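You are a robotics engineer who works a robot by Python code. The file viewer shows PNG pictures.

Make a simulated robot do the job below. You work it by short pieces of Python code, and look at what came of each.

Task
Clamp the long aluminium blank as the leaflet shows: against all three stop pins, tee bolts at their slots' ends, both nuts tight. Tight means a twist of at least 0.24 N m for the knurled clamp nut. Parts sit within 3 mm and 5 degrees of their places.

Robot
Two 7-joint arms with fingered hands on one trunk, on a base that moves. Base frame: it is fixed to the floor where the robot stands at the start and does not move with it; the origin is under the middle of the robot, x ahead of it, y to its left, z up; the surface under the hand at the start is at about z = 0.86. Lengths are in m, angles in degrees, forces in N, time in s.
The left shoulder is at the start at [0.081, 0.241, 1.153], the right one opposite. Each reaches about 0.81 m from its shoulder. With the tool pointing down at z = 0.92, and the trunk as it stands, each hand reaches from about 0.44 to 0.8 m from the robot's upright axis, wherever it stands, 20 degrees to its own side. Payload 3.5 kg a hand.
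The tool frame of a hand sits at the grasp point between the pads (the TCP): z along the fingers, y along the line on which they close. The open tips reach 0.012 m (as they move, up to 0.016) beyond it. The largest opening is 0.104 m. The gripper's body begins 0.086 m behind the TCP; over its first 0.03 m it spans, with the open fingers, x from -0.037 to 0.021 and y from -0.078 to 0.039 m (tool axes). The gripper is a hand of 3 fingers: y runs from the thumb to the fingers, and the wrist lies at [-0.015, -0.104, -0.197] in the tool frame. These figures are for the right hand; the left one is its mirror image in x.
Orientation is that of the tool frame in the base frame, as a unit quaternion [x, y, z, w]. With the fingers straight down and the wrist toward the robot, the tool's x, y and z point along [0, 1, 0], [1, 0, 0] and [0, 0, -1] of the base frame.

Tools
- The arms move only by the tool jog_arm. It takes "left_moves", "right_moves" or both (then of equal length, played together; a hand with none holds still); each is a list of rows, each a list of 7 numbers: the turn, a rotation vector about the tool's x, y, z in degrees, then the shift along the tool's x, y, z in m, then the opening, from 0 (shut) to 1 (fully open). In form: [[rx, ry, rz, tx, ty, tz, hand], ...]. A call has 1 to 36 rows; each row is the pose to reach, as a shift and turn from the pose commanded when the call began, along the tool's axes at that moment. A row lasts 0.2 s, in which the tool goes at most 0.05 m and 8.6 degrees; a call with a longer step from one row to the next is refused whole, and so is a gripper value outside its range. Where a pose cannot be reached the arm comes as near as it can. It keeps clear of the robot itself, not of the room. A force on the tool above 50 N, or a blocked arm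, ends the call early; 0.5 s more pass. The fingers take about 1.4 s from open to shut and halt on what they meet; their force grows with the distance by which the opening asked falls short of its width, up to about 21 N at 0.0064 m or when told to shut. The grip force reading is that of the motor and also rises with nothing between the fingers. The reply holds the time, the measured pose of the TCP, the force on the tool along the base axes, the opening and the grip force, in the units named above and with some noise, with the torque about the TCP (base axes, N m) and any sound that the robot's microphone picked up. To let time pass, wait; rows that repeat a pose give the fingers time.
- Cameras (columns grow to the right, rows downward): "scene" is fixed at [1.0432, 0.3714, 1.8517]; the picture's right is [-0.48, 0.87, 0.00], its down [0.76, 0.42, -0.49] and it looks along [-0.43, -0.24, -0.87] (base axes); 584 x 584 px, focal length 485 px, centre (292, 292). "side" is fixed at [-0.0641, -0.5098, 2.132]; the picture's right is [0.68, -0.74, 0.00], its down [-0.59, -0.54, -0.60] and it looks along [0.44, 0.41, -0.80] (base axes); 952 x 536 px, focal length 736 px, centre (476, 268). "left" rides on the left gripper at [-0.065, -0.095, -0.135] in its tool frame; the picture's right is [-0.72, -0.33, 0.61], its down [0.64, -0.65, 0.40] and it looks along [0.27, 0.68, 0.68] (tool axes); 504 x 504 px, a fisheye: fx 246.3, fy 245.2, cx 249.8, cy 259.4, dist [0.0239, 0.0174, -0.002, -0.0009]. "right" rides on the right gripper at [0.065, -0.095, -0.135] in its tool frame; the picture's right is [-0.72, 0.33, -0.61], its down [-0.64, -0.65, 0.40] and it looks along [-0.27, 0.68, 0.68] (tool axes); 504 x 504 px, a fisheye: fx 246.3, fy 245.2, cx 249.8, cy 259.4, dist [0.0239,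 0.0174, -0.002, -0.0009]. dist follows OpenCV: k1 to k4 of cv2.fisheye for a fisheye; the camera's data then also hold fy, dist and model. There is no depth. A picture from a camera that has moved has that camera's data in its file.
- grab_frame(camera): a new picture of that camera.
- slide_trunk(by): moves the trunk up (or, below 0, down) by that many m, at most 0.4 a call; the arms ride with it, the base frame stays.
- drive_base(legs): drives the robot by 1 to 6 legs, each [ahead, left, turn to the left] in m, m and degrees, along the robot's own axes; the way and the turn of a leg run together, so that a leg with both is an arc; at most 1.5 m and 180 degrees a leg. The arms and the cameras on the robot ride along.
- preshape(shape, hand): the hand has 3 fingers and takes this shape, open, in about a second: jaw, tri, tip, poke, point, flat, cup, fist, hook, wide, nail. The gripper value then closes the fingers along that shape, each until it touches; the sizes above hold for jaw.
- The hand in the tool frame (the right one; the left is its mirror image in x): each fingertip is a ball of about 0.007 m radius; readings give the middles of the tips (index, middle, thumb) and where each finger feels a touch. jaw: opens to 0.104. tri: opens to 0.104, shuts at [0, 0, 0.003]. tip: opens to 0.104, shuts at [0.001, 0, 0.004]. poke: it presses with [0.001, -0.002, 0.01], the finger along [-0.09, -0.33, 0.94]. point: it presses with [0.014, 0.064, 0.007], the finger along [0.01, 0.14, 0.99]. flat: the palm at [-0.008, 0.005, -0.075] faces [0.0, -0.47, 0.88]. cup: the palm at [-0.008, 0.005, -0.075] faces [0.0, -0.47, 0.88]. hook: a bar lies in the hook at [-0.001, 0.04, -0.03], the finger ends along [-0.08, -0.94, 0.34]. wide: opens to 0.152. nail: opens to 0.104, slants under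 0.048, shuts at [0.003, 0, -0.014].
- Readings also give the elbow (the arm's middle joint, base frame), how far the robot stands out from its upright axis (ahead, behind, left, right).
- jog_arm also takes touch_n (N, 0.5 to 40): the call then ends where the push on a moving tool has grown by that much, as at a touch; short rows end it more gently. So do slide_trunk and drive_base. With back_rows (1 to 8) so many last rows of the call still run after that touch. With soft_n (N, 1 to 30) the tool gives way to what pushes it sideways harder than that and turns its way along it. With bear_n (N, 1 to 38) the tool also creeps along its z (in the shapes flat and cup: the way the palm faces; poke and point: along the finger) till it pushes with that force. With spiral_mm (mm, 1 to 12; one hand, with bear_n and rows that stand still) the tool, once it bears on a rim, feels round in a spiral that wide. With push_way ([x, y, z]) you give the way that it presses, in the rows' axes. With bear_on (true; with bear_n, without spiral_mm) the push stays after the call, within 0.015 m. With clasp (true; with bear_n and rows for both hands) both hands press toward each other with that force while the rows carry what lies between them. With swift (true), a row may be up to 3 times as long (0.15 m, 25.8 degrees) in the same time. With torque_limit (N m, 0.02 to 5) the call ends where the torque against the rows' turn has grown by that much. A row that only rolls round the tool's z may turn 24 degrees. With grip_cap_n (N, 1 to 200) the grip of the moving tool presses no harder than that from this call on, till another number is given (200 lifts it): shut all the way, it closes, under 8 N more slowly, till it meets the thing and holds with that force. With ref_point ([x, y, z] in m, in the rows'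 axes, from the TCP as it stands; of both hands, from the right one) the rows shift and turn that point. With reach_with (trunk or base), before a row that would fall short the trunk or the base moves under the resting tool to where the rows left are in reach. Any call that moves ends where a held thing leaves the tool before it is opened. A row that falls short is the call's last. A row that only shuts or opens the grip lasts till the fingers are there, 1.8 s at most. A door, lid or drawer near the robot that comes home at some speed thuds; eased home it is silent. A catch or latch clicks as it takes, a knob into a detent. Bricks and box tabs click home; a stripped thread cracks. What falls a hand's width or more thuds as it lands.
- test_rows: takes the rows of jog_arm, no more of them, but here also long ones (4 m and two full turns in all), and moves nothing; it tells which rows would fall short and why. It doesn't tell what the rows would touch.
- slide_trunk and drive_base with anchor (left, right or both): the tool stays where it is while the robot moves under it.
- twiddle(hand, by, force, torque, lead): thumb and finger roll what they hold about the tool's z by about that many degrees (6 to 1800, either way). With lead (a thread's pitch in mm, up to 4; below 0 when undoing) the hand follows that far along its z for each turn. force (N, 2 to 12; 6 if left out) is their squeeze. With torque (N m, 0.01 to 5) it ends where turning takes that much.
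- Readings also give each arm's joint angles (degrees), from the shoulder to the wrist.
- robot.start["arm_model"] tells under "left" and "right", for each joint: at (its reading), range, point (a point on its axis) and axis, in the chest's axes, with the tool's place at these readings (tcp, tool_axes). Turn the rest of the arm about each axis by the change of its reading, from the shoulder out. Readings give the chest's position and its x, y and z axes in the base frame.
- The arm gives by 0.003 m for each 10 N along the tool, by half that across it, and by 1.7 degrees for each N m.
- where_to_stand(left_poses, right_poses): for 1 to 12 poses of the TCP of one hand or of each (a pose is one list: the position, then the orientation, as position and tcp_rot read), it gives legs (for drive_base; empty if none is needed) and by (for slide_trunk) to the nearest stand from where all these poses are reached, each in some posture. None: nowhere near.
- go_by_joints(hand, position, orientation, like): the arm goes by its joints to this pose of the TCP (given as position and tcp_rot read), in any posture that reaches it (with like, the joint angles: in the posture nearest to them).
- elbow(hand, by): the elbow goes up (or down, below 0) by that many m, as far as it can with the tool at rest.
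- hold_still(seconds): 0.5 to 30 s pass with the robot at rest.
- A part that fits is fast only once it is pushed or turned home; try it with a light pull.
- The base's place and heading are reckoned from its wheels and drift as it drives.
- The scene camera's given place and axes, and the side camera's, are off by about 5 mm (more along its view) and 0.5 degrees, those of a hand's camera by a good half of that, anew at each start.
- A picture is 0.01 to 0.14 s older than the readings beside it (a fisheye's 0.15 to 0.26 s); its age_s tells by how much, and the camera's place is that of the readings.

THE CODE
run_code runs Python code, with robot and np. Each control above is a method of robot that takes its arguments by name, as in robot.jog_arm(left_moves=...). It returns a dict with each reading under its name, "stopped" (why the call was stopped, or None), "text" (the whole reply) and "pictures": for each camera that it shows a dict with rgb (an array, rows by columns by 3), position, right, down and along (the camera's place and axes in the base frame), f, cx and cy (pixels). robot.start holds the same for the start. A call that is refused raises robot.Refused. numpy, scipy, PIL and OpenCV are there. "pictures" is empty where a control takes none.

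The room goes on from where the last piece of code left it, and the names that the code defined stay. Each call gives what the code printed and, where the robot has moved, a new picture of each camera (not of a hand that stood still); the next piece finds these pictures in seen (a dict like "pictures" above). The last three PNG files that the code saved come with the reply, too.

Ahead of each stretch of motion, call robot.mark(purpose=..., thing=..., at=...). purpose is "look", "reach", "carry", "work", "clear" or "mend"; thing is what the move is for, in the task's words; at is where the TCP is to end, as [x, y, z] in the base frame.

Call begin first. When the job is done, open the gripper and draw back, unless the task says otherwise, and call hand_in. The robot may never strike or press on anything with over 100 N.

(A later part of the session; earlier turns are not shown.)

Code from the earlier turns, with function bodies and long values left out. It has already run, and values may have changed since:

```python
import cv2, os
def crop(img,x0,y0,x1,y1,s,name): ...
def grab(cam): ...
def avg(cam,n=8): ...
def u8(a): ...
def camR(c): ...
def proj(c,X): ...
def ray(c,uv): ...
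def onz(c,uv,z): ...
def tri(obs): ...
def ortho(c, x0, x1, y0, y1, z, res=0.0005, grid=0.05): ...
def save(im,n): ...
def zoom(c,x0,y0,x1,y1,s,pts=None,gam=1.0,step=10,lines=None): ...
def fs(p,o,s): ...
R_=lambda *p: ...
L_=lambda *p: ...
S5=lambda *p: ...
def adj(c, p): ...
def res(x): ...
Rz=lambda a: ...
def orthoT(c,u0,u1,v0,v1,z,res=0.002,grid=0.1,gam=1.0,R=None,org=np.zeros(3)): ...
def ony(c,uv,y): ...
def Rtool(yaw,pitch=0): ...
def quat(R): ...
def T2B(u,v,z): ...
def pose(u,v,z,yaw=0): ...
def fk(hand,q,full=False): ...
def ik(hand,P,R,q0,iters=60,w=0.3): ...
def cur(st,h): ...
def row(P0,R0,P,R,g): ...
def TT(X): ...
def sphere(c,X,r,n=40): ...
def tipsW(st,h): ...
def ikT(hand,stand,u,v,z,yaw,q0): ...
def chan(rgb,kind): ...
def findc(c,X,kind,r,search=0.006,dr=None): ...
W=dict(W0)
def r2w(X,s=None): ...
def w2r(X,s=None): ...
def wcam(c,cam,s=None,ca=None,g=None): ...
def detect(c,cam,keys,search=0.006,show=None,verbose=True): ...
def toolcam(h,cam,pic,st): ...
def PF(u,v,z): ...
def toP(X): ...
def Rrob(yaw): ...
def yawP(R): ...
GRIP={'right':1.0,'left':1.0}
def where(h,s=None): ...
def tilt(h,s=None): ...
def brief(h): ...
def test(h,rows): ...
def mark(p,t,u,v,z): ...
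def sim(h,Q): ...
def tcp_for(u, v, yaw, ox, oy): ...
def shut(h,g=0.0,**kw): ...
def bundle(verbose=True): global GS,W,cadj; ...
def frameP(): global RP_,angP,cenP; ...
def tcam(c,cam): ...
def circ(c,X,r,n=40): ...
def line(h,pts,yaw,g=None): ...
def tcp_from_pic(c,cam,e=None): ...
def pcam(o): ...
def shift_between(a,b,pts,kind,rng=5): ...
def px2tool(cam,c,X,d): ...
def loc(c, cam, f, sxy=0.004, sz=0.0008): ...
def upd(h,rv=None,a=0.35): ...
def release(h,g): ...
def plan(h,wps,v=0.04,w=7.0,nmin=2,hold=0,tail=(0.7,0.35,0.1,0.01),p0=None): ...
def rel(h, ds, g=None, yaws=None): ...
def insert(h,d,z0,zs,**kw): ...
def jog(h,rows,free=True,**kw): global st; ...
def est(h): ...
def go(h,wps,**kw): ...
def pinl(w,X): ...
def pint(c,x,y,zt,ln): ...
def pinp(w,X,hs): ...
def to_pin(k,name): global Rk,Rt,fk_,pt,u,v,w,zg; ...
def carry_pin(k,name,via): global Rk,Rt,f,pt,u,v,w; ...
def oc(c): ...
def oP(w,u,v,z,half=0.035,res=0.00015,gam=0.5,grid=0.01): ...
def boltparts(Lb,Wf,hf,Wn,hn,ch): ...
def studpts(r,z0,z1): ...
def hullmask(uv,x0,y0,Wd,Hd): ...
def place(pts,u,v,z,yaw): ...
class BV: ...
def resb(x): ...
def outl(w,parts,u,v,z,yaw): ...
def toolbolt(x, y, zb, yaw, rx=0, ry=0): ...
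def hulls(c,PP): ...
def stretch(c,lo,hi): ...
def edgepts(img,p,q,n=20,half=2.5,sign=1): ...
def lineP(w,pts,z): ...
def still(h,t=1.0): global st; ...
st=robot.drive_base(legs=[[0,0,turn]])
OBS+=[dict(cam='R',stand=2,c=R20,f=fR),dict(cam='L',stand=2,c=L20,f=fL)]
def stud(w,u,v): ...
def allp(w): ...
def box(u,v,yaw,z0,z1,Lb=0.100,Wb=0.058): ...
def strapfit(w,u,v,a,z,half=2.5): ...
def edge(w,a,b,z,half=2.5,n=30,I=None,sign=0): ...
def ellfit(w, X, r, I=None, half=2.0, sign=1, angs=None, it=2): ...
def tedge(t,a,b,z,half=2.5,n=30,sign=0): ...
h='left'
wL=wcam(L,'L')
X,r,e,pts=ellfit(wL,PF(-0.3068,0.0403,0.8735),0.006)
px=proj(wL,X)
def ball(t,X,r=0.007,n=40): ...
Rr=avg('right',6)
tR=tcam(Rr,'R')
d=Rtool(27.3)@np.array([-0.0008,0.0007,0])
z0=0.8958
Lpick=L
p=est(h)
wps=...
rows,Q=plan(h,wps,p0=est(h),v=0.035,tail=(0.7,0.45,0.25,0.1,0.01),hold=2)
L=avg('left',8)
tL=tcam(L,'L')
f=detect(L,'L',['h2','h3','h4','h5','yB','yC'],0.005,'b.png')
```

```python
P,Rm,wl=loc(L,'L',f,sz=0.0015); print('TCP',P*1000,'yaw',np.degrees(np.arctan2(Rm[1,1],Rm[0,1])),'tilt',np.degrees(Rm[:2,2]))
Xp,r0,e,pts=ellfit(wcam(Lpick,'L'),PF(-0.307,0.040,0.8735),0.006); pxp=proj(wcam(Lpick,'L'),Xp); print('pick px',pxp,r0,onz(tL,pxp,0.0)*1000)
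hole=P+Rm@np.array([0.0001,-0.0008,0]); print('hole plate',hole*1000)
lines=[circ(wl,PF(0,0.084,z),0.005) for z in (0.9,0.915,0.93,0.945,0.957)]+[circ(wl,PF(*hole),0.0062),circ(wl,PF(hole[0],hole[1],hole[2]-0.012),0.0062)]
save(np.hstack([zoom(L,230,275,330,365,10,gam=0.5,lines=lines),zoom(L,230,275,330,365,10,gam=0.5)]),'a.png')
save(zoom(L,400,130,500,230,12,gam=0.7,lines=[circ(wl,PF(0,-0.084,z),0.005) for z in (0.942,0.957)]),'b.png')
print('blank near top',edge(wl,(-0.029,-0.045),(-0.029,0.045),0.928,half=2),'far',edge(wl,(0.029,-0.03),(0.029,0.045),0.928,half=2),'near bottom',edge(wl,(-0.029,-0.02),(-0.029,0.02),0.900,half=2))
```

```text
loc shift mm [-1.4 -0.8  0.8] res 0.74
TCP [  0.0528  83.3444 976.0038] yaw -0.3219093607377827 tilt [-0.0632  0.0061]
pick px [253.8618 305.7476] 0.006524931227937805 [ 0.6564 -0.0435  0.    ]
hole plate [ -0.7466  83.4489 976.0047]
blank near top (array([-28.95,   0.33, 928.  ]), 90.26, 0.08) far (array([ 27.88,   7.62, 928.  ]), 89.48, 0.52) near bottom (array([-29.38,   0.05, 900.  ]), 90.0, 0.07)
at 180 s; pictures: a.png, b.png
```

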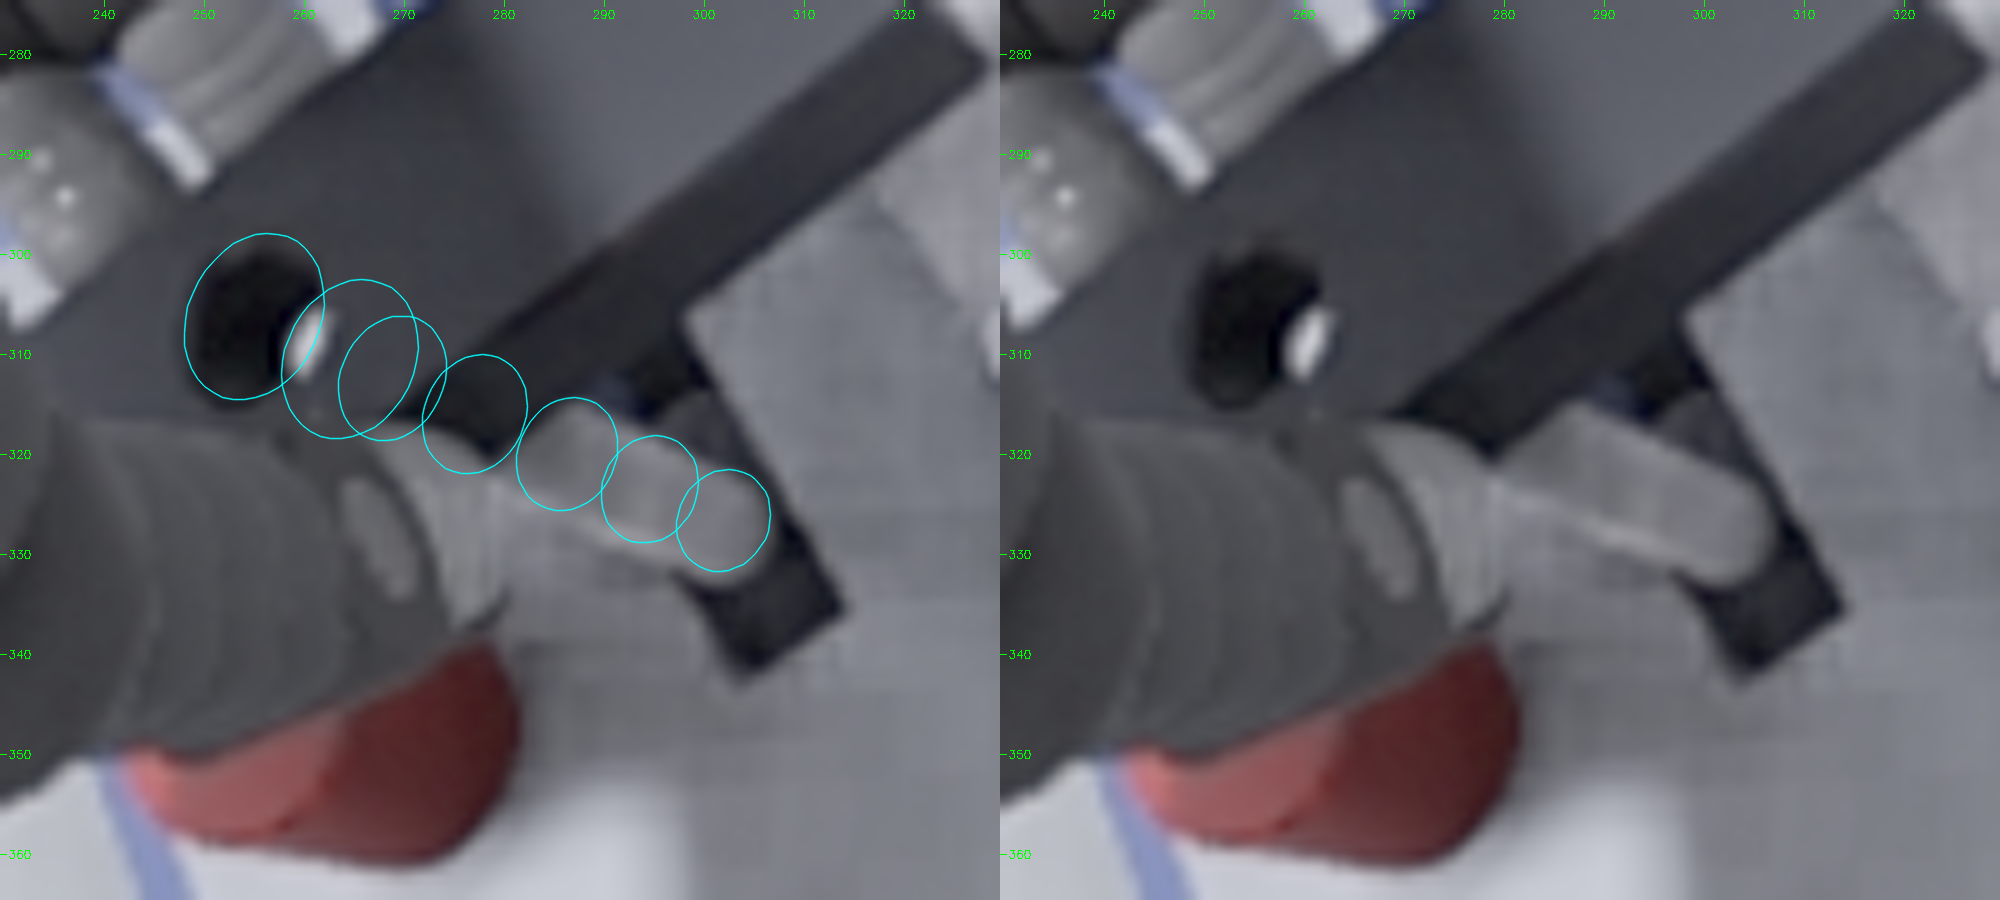

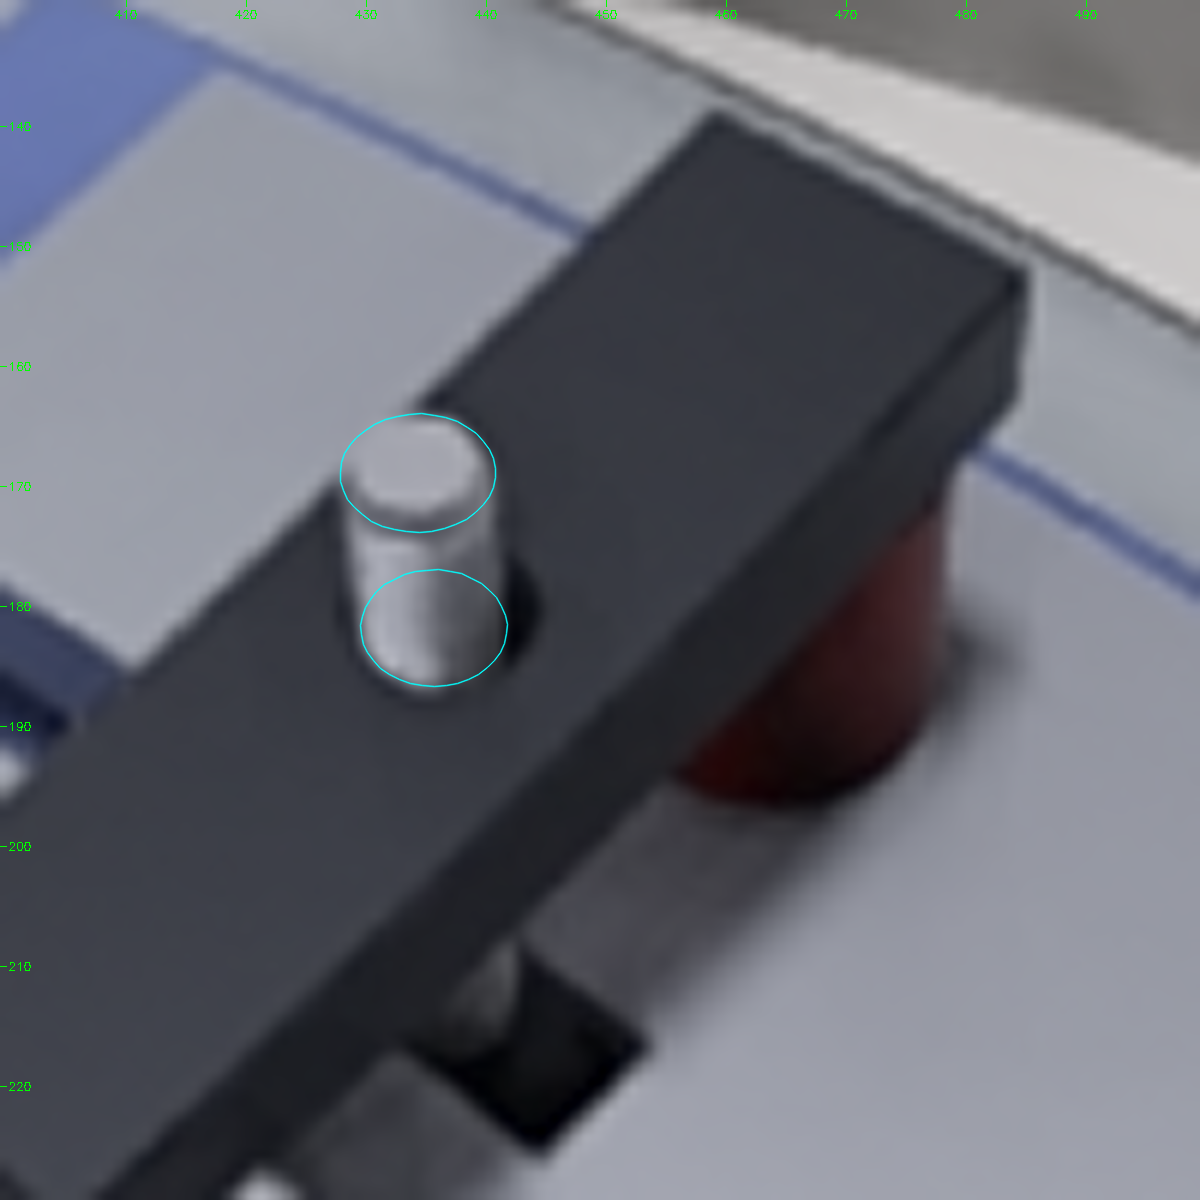

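```python
OBS.append(dict(cam='L',stand=2,c=L,f=f)); Lover=L
z0=0.976
insert(h,(0.0005,0.0005),z0,[0.974,0.971,0.968,0.965,0.961,0.956,0.951,0.947,0.9445,0.943,0.9415,0.940,0.939],touch_n=2.5)
L=avg('left',8); tL=tcam(L,'L')
print('far top',tedge(tL,(-0.026,0.0135),(-0.046,0.0135),0.0,half=3)); print('near top',tedge(tL,(-0.014,-0.0125),(-0.046,-0.0125),0.0,half=2.2)); print('end',tedge(tL,(-0.051,-0.01),(-0.051,0.01),0.0,half=2.5))
f=detect(L,'L',['h2','h3','h4','h5','yB','yC'],0.005,None,verbose=False)
P,Rm,wl=loc(L,'L',f,sz=0.0015); print('TCP',P*1000,'yaw',np.degrees(np.arctan2(Rm[1,1],Rm[0,1])),'tilt',np.degrees(Rm[:2,2]))
save(zoom(L,210,220,380,390,8,gam=0.6,lines=[circ(wl,PF(0,0.084,z),0.005) for z in (0.9,0.957)]),'a.png')
```

```text
t 183.2 left at [  1.3  84.4 943. ] yaw -0.3 tilt [-0.09  0.07] F [ 0.2 -0.3 -2.7] M [-0.04, -0.05, 0.03] w 0.0224 gf 13.7 stop stopped in row 13 (left hand): the force on the tool changed by as much as was asked; the commanded pose now lies on the row's line, as far along as the tool got q [103.7, 8.5, -99.5, 61.8, 65.4, -63.2, 61.8] elb [-0.296  0.302  1.167]
   > left_touch: [[-0.0066, 0.0131, 0.004], [0.011, 0.0131, 0.0042], [-0.0012, -0.0151, 0.004]]
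   > left joints allow a turn about the tool's z of: [60.0, -40.0]
   > stopped in row 13 (left hand): the force on the tool changed by as much as was asked; the commanded pose now lies on the row's line, as far along as the tool got
   est [  1.   84.4 943. ] -0.2
far top (array([-36.18,  12.41,   0.  ]), 179.48, 0.11)
near top (array([-30.37, -13.74,   0.  ]), 179.62, 0.07)
end (array([-52.36,  -0.34,   0.  ]), 89.02, 0.1)
loc shift mm [-0.6 -1.5 -1.6] res 0.47
TCP [  0.3461  84.3486 942.7965] yaw -0.19211614245484293 tilt [-0.0422 -0.0252]
at 183 s; pictures: scene, left, side, a.png
```

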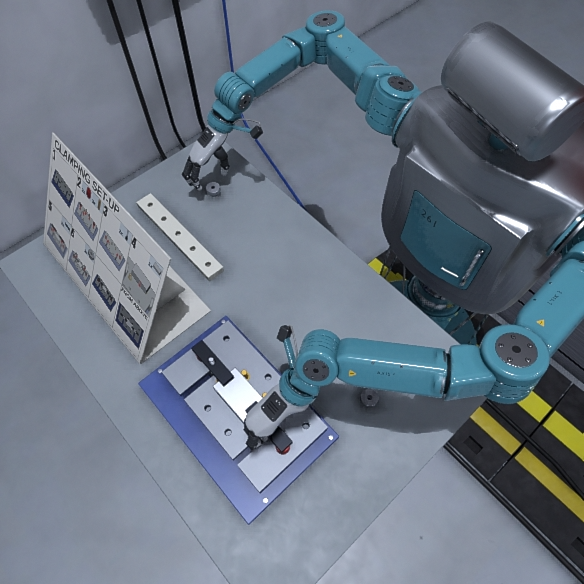

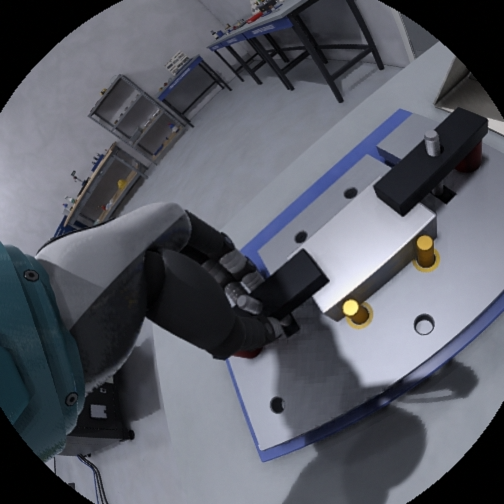

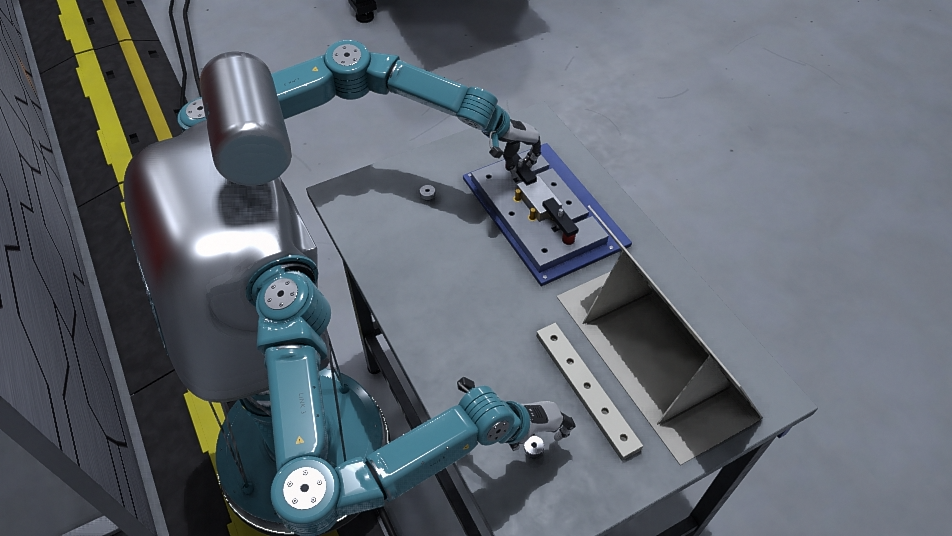

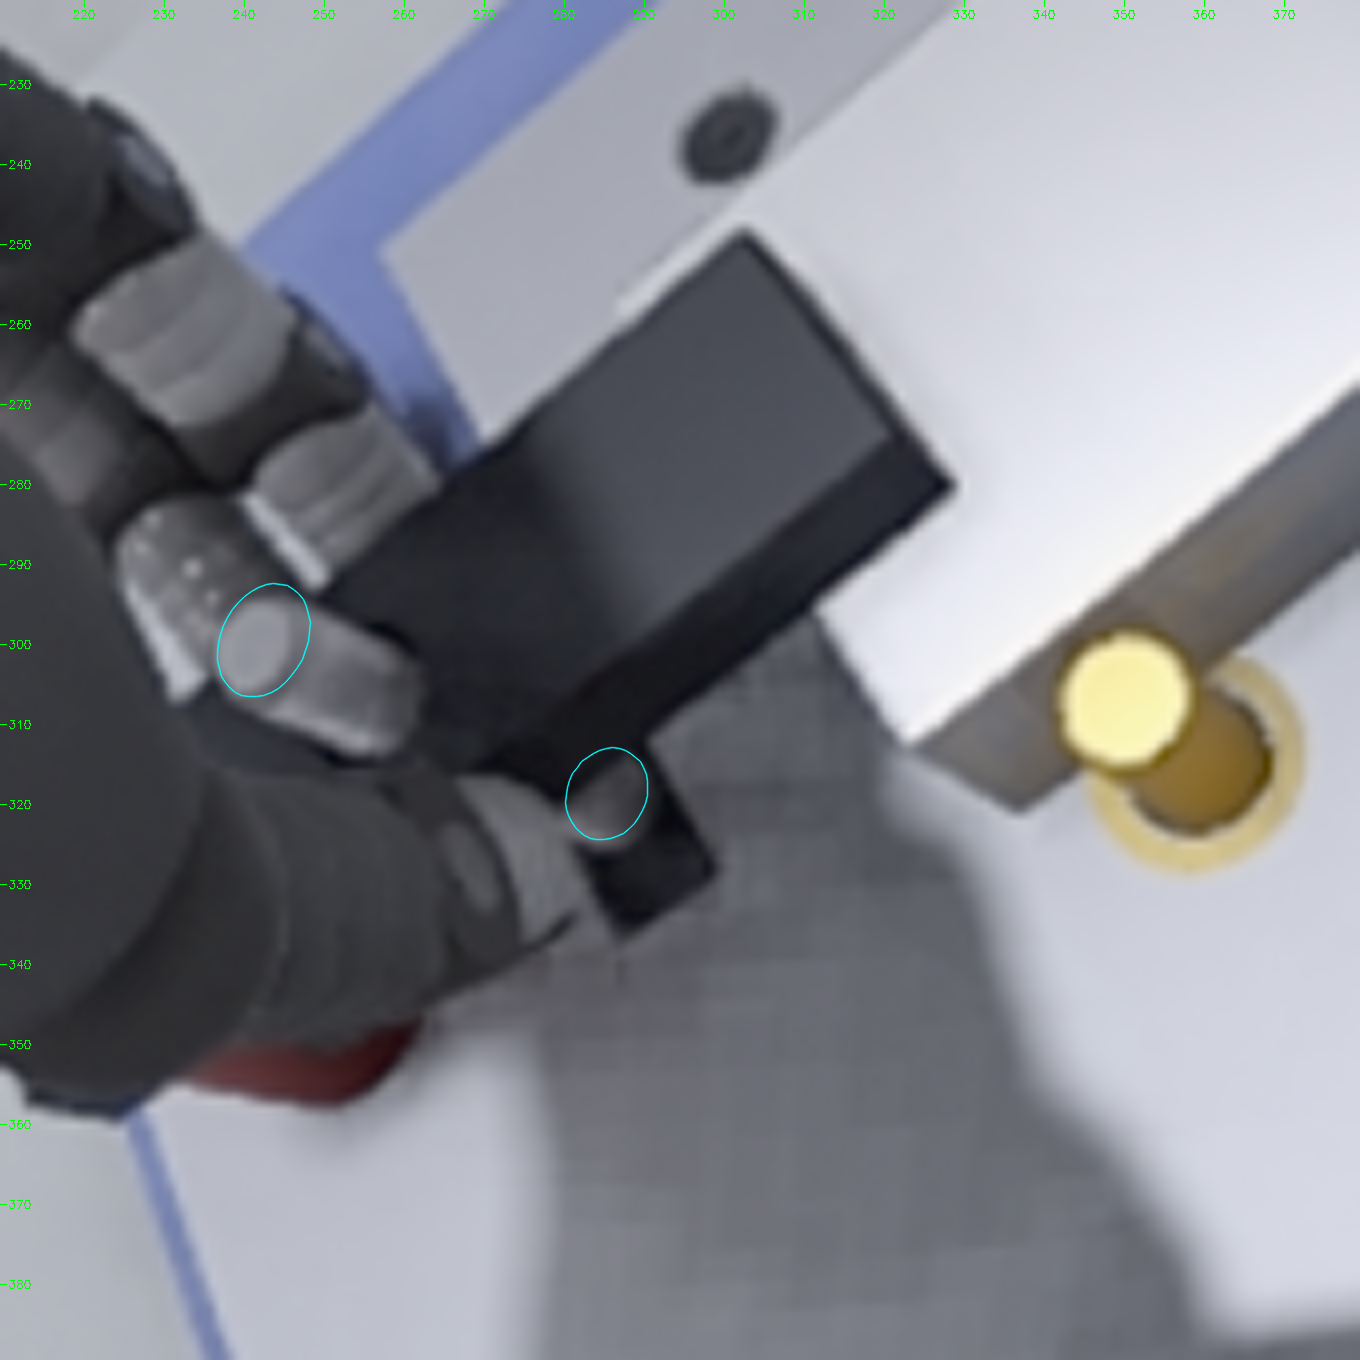

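```python
OBS.append(dict(cam='L',stand=2,c=L,f=f))
mark('clear','clamp strap (left)',0,0.084,0.972)
jog(h,[[0,0,0,0,0,0.0007,0.0],[0,0,0,0,0,0.0007,0.42]])
mark('reach','knurled clamp nut (left)',-0.1974,0.1661,0.915)
p=est('left')
wps=[(p[0],p[1],0.970,0,0.42),(-0.025,0.089,0.985,-1,0.44),(-0.12,0.125,0.972,-6,0.5),(-0.18,0.158,0.94,-11,0.57),(-0.1974,0.1661,0.915,-12,0.6)]
go('left',wps,v=0.038,tail=(0.7,0.45,0.25,0.1,0.01),hold=2)
L=avg('left',8); S=avg('scene',12); D=avg('side',12); wL=wcam(L,'L')
save(np.hstack([zoom(L,230,250,350,370,8,gam=0.8),cv2.resize(oP(wL,-0.1974,0.1661,0.882,half=0.035,res=0.0001,gam=0.8),(960,960))]),'a.png')
save(np.hstack([oP(wcam(S,'S'),0,0.07,0.942,half=0.08,res=0.00018,gam=0.6),oP(wcam(D,'D'),0,0.07,0.942,half=0.08,res=0.00018,gam=0.6)]),'b.png')
```

```text
t 184.6 left at [  1.6  85.  942. ] yaw -0.3 tilt [-0.09  0.07] F [0.7 0.1 0. ] M [0.0, -0.03, 0.01] w 0.0423 gf 0.0 stop None q [103.5, 8.5, -99.5, 61.7, 65.3, -63.1, 61.8] elb [-0.296  0.302  1.167]
   > left joints allow a turn about the tool's z of: [60.0, -40.0]
   est [  1.2  84.6 942.2] -0.2
14 rows: every row is in reach
t 187.5 left at [-197.2  164.9  916. ] yaw -11.7 tilt [ 0.33 -0.14] F [-0.7  0.7  1. ] M [0.02, 0.0, -0.05] w 0.0618 gf 0.0 stop None q [105.9, 42.5, -105.1, 126.4, 49.2, -69.9, 82.4] elb [-0.356  0.468  1.17 ]
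   > left_mean force: [-0.12, 0.39, -0.12]
   > right_mean force: [-0.1, -0.19, -0.37]
   > left joints allow a turn about the tool's z of: [220.0, -110.0]
   est [-197.3  165.5  915.5] -11.9
at 188 s; pictures: scene, left, side, a.png, b.png
```

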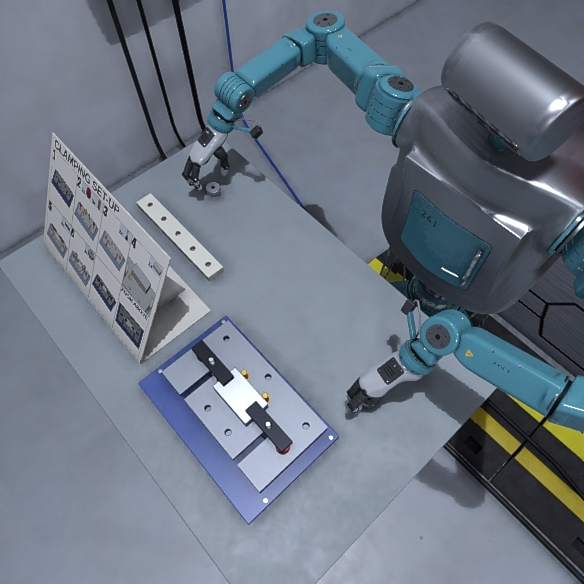

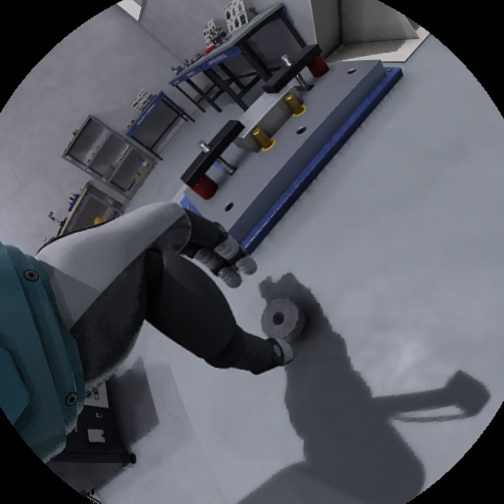

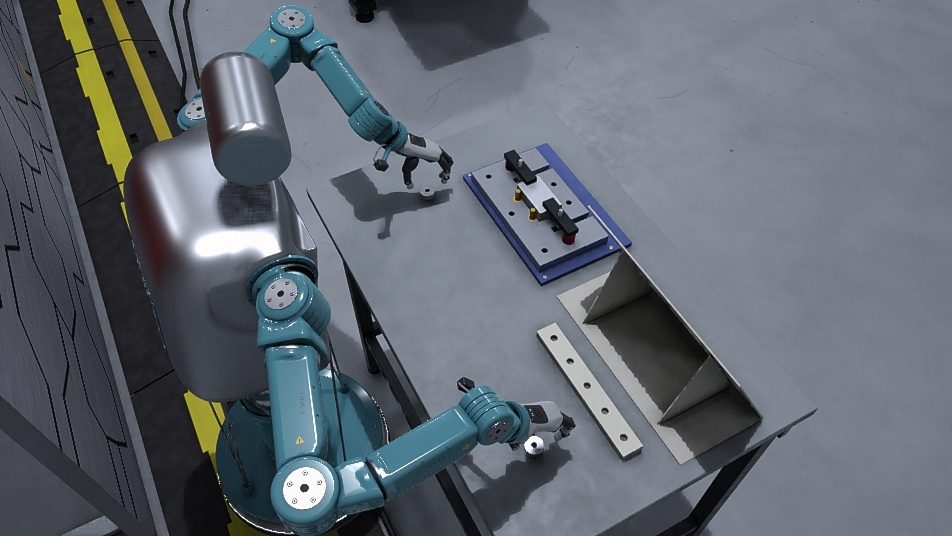

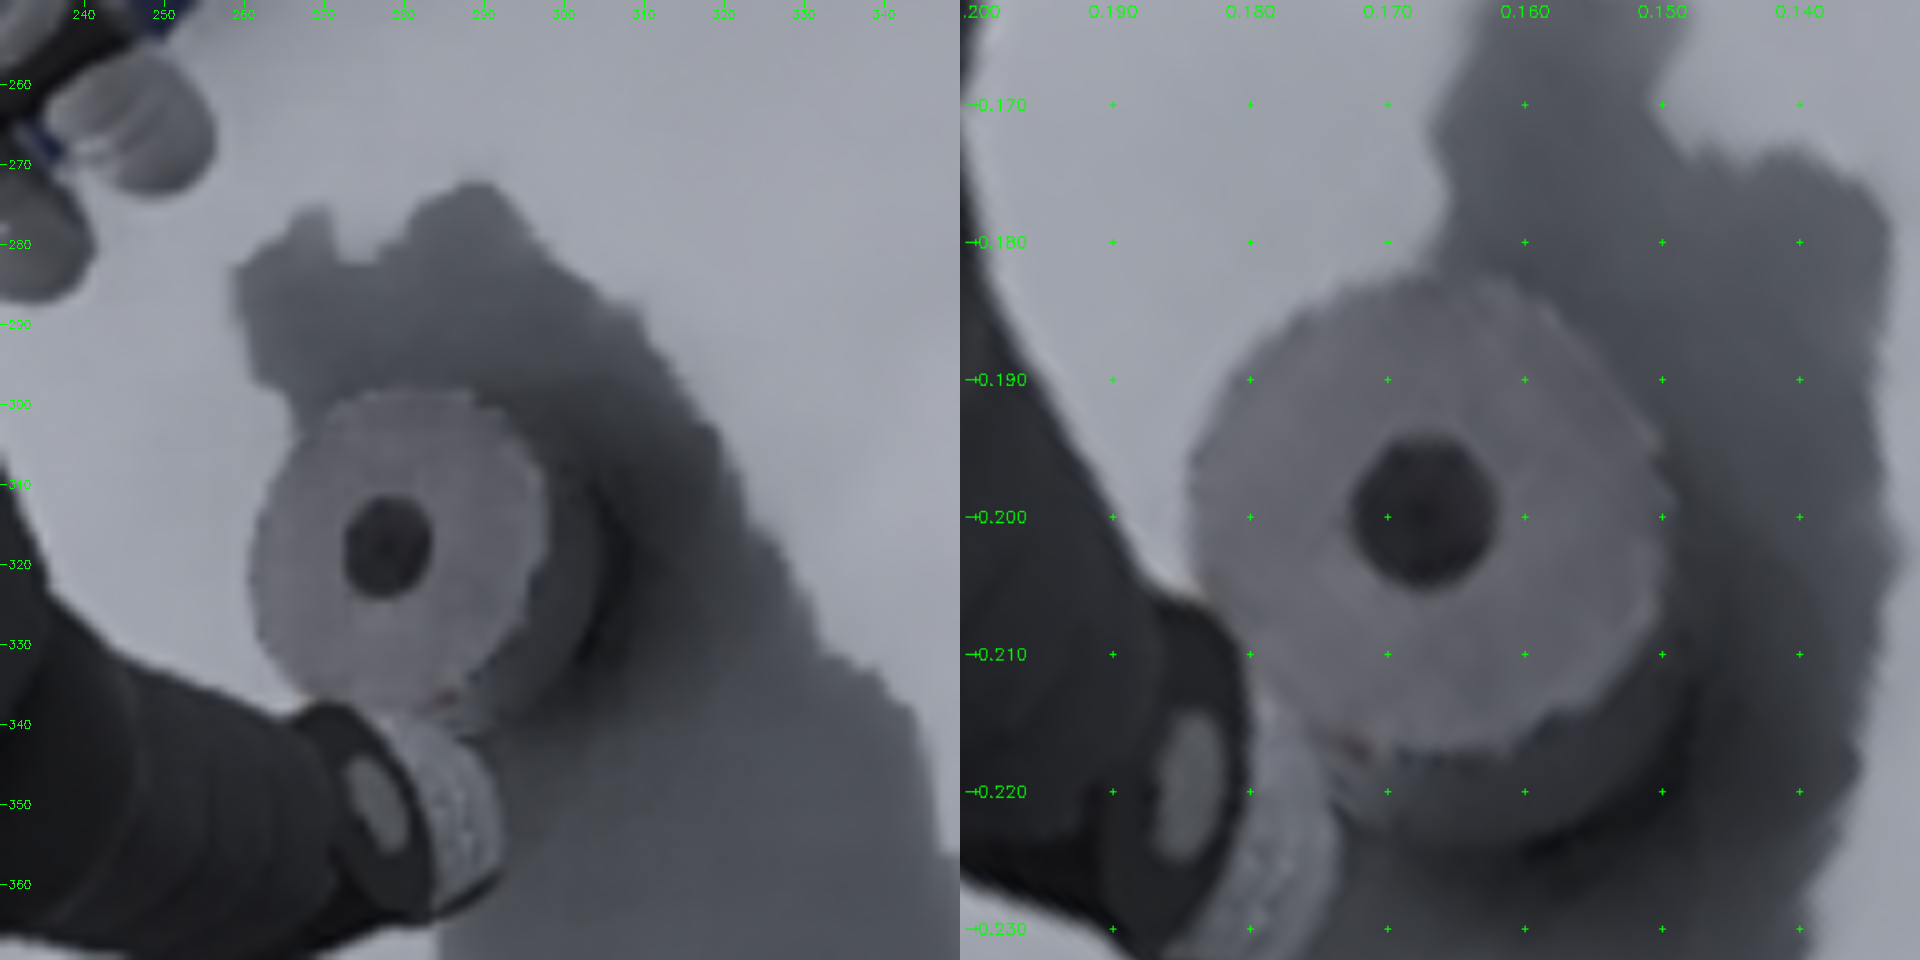

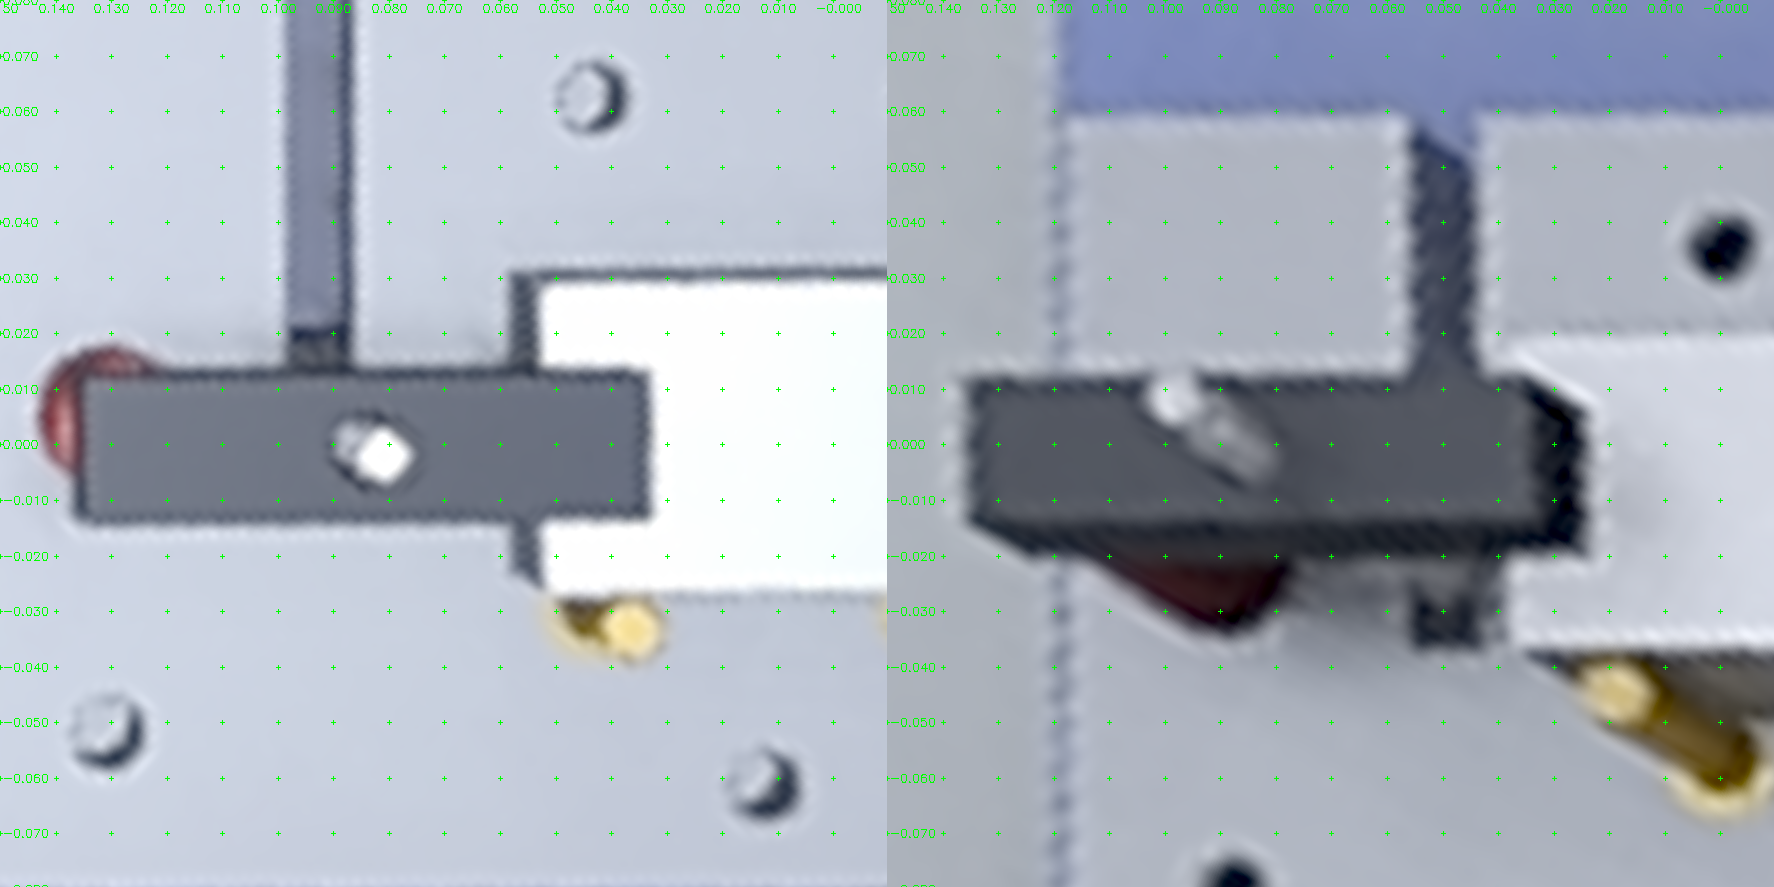

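```python
nutL_pic=L
h='right'
mark('reach','knurled clamp nut (right)',-0.3003,-0.4861,0.880)
st=robot.preshape(shape='tip',hand='right'); GRIP[h]=1.0; brief(h); print(st['right_fingertips'],st['right_shape'])
Rr=avg('right',10); wR=wcam(Rr,'R'); tR=tcam(Rr,'R')
X,r,e,pts=ellfit(wR,PF(-0.3003,-0.4861,0.882),0.0052); print('hole',toP(X)*1000,r*1000,e); px=proj(wR,X)
zt=np.mean([where(h)[0][2],est(h)[2]]); print('zt',zt,'hole tool',onz(tR,px,zt-0.882)*1000)
X2,r2,e2,pts2=ellfit(wR,X,0.0178,sign=-1); print('rim',toP(X2)*1000,r2*1000,e2)
save(zoom(Rr,150,220,330,400,7,gam=0.7,lines=[circ(wR,X+[0,0,-dz],0.0178) for dz in (0,0.012)]+[ball(tR,x) for x in st['right_fingertips']]),'a.png')
D=avg('side',16); wD=wcam(D,'D'); c=proj(wD,W['nutL'])
save(zoom(D,int(c[0])-20,int(c[1])-20,int(c[0])+20,int(c[1])+20,20,gam=0.8,lines=[circ(wD,W['nutL']+[0,0,-dz],0.0178) for dz in (0,0.012)]),'b.png')
```

```text
t 188.4 right at [-300.  -485.5  914.8] yaw -6.9 tilt [-0.07 -0.09] F [-0.7  0.8  1.3] M [0.01, 0.01, 0.01] w 0.0919 gf 0.0 stop None q [113.8, 113.5, -106.8, 117.3, 74.4, -53.0, 14.9] elb [-0.685 -0.484  1.119]
[[0.0002, 0.0581, 0.0018], [-0.0095, -0.0039, -0.0427], [-0.0001, -0.0589, 0.0025]] tip
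hole [-301.9659 -486.0639  882.    ] 5.297533351739078 0.15566455890541206
zt 0.91523 hole tool [ 1.3187 -0.6962 33.23  ]
rim [-302.2202 -486.3205  882.    ] 17.448127406759646 0.27549269047674
at 203 s; pictures: scene, right, side, a.png, b.png
```

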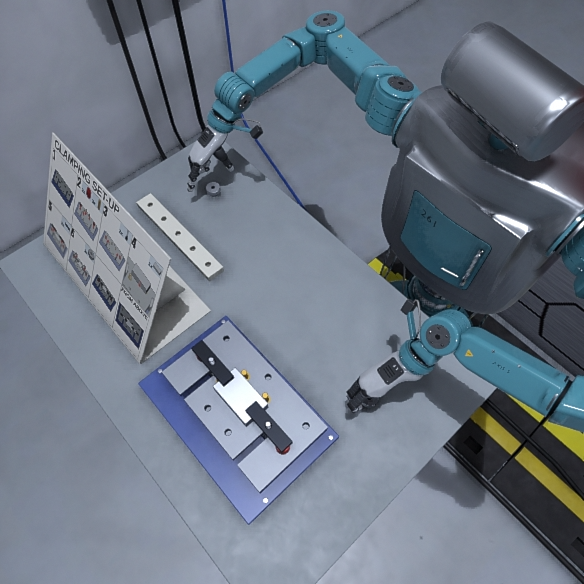

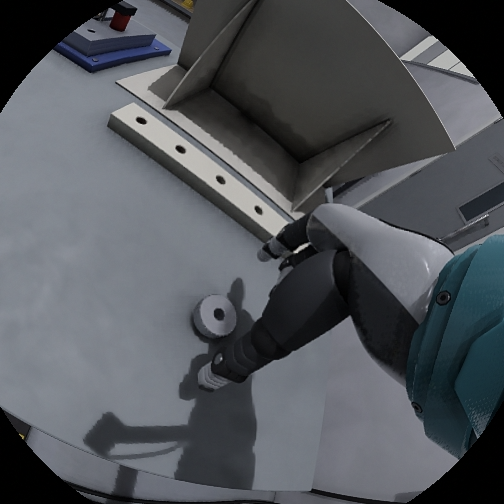

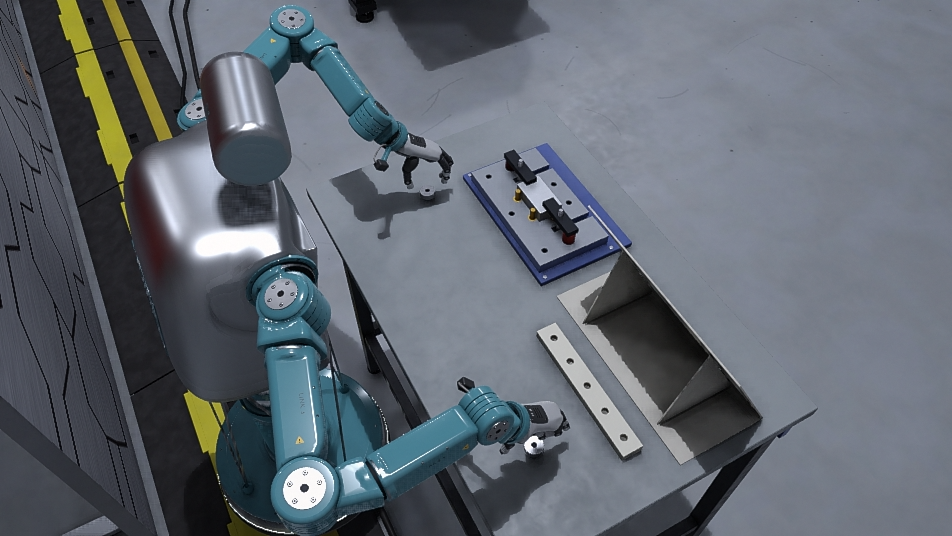

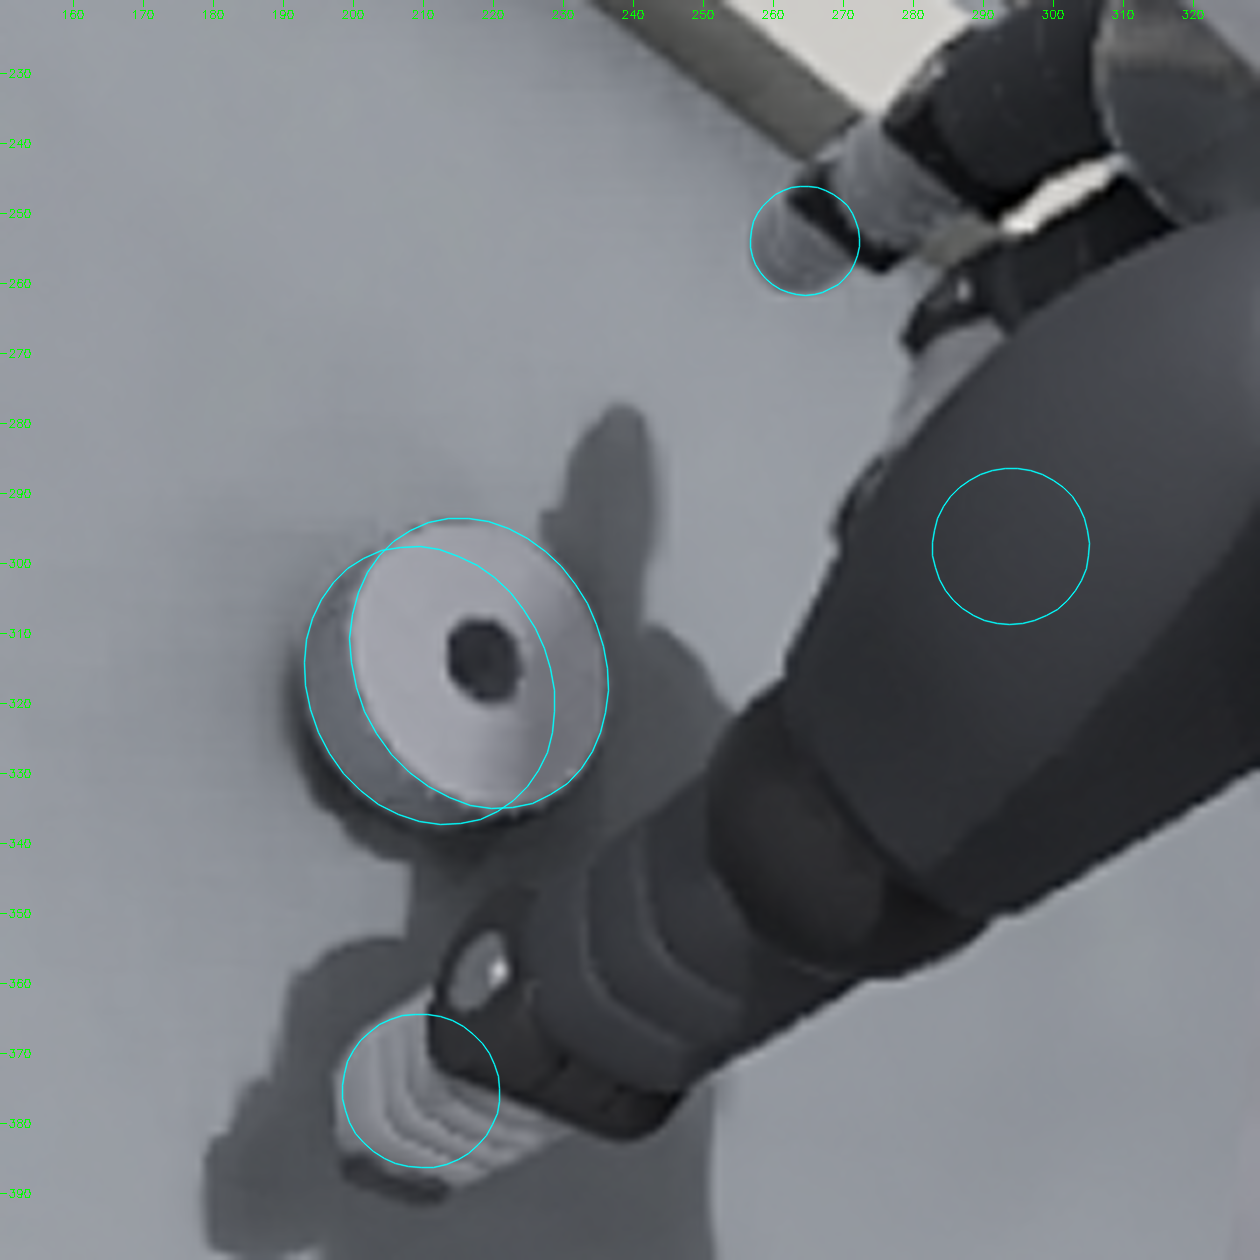

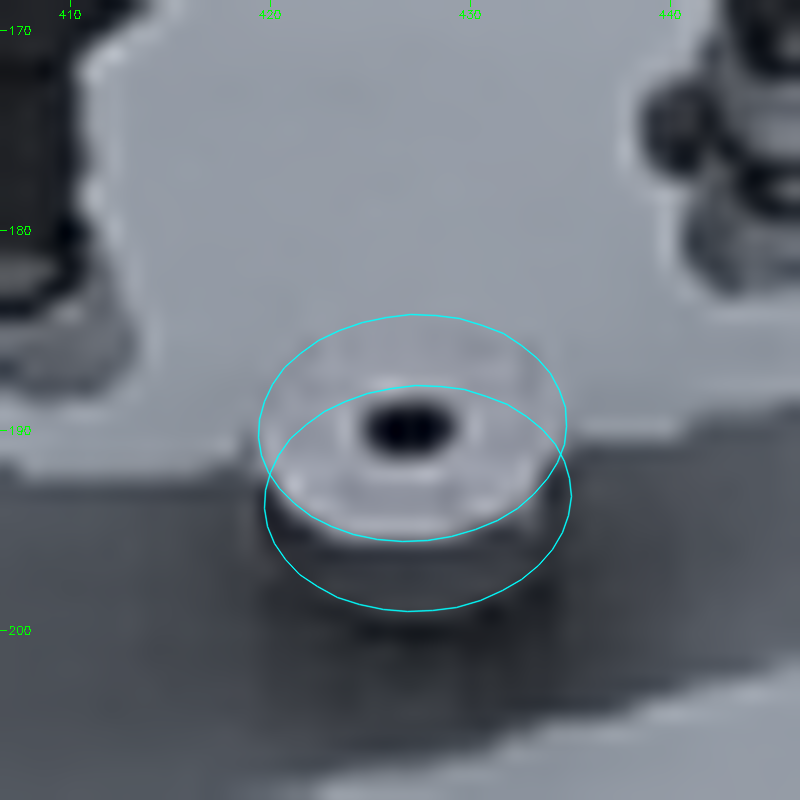

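```python
nutR_hi=(Rr,px,zt)
d=Rtool(-7)@np.array([0.0009,-0.0007,0]); z0=0.9154
zs=[0.911,0.903,0.895,0.888,0.883,0.8808,0.880,0.880]; fr=[0.4,0.8]+[1]*6
jog(h,rel(h,[(d[0]*a,d[1]*a,z-z0) for a,z in zip(fr,zs)],g=[0.85,0.7,0.58,0.5,0.47,0.46,0.46,0.46]))
print(st['right_fingertips'])
Rr=avg('right',6); wR=wcam(Rr,'R'); tR=tcam(Rr,'R')
X,r,e,pts=ellfit(wR,PF(-0.3012,-0.4861,0.882),0.0052); px=proj(wR,X); print('hole',toP(X)*1000,r*1000,e,px)
for dz in (-0.001,0,0.001): print(dz,onz(tR,px,0.880-0.882+dz)*1000,onz(tR,nutR_hi[1],0.9154-0.882+dz)*1000-[0.9,-0.7,0])
save(zoom(Rr,190,240,310,360,9,gam=0.7,lines=[circ(wR,X+[0,0,-dz],0.0176) for dz in (0,0.012)]+[ball(tR,x) for x in st['right_fingertips']]),'a.png')
```

```text
t 206.5 right at [-300.5 -485.4  878.8] yaw -6.9 tilt [-0.16 -0.02] F [-0.1  0.3 -0.1] M [0.0, 0.02, 0.02] w 0.0473 gf 0.0 stop None q [111.5, 112.5, -112.4, 116.1, 70.5, -45.7, 17.2] elb [-0.684 -0.485  1.122]
   > right joints allow a turn about the tool's z of: [150.0, -180.0]
   est [-300.6 -485.1  879.8] -7.0
[[0.0004, 0.0303, 0.004], [-0.0088, -0.004, -0.0465], [-0.0003, -0.0317, 0.0026]]
hole [-300.4752 -485.1088  882.    ] 5.429900286910941 0.2865008830016043 [244.6176 302.8235]
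-0.001 [ 1.069  -1.3613 -3.    ] [ 0.733 -0.478 32.4  ]
0 [ 0.5865 -0.6294 -2.    ] [ 0.3543  0.1025 33.4   ]
0.001 [ 0.104   0.1025 -1.    ] [-0.0243  0.683  34.4   ]
at 207 s; pictures: scene, right, side, a.png
```

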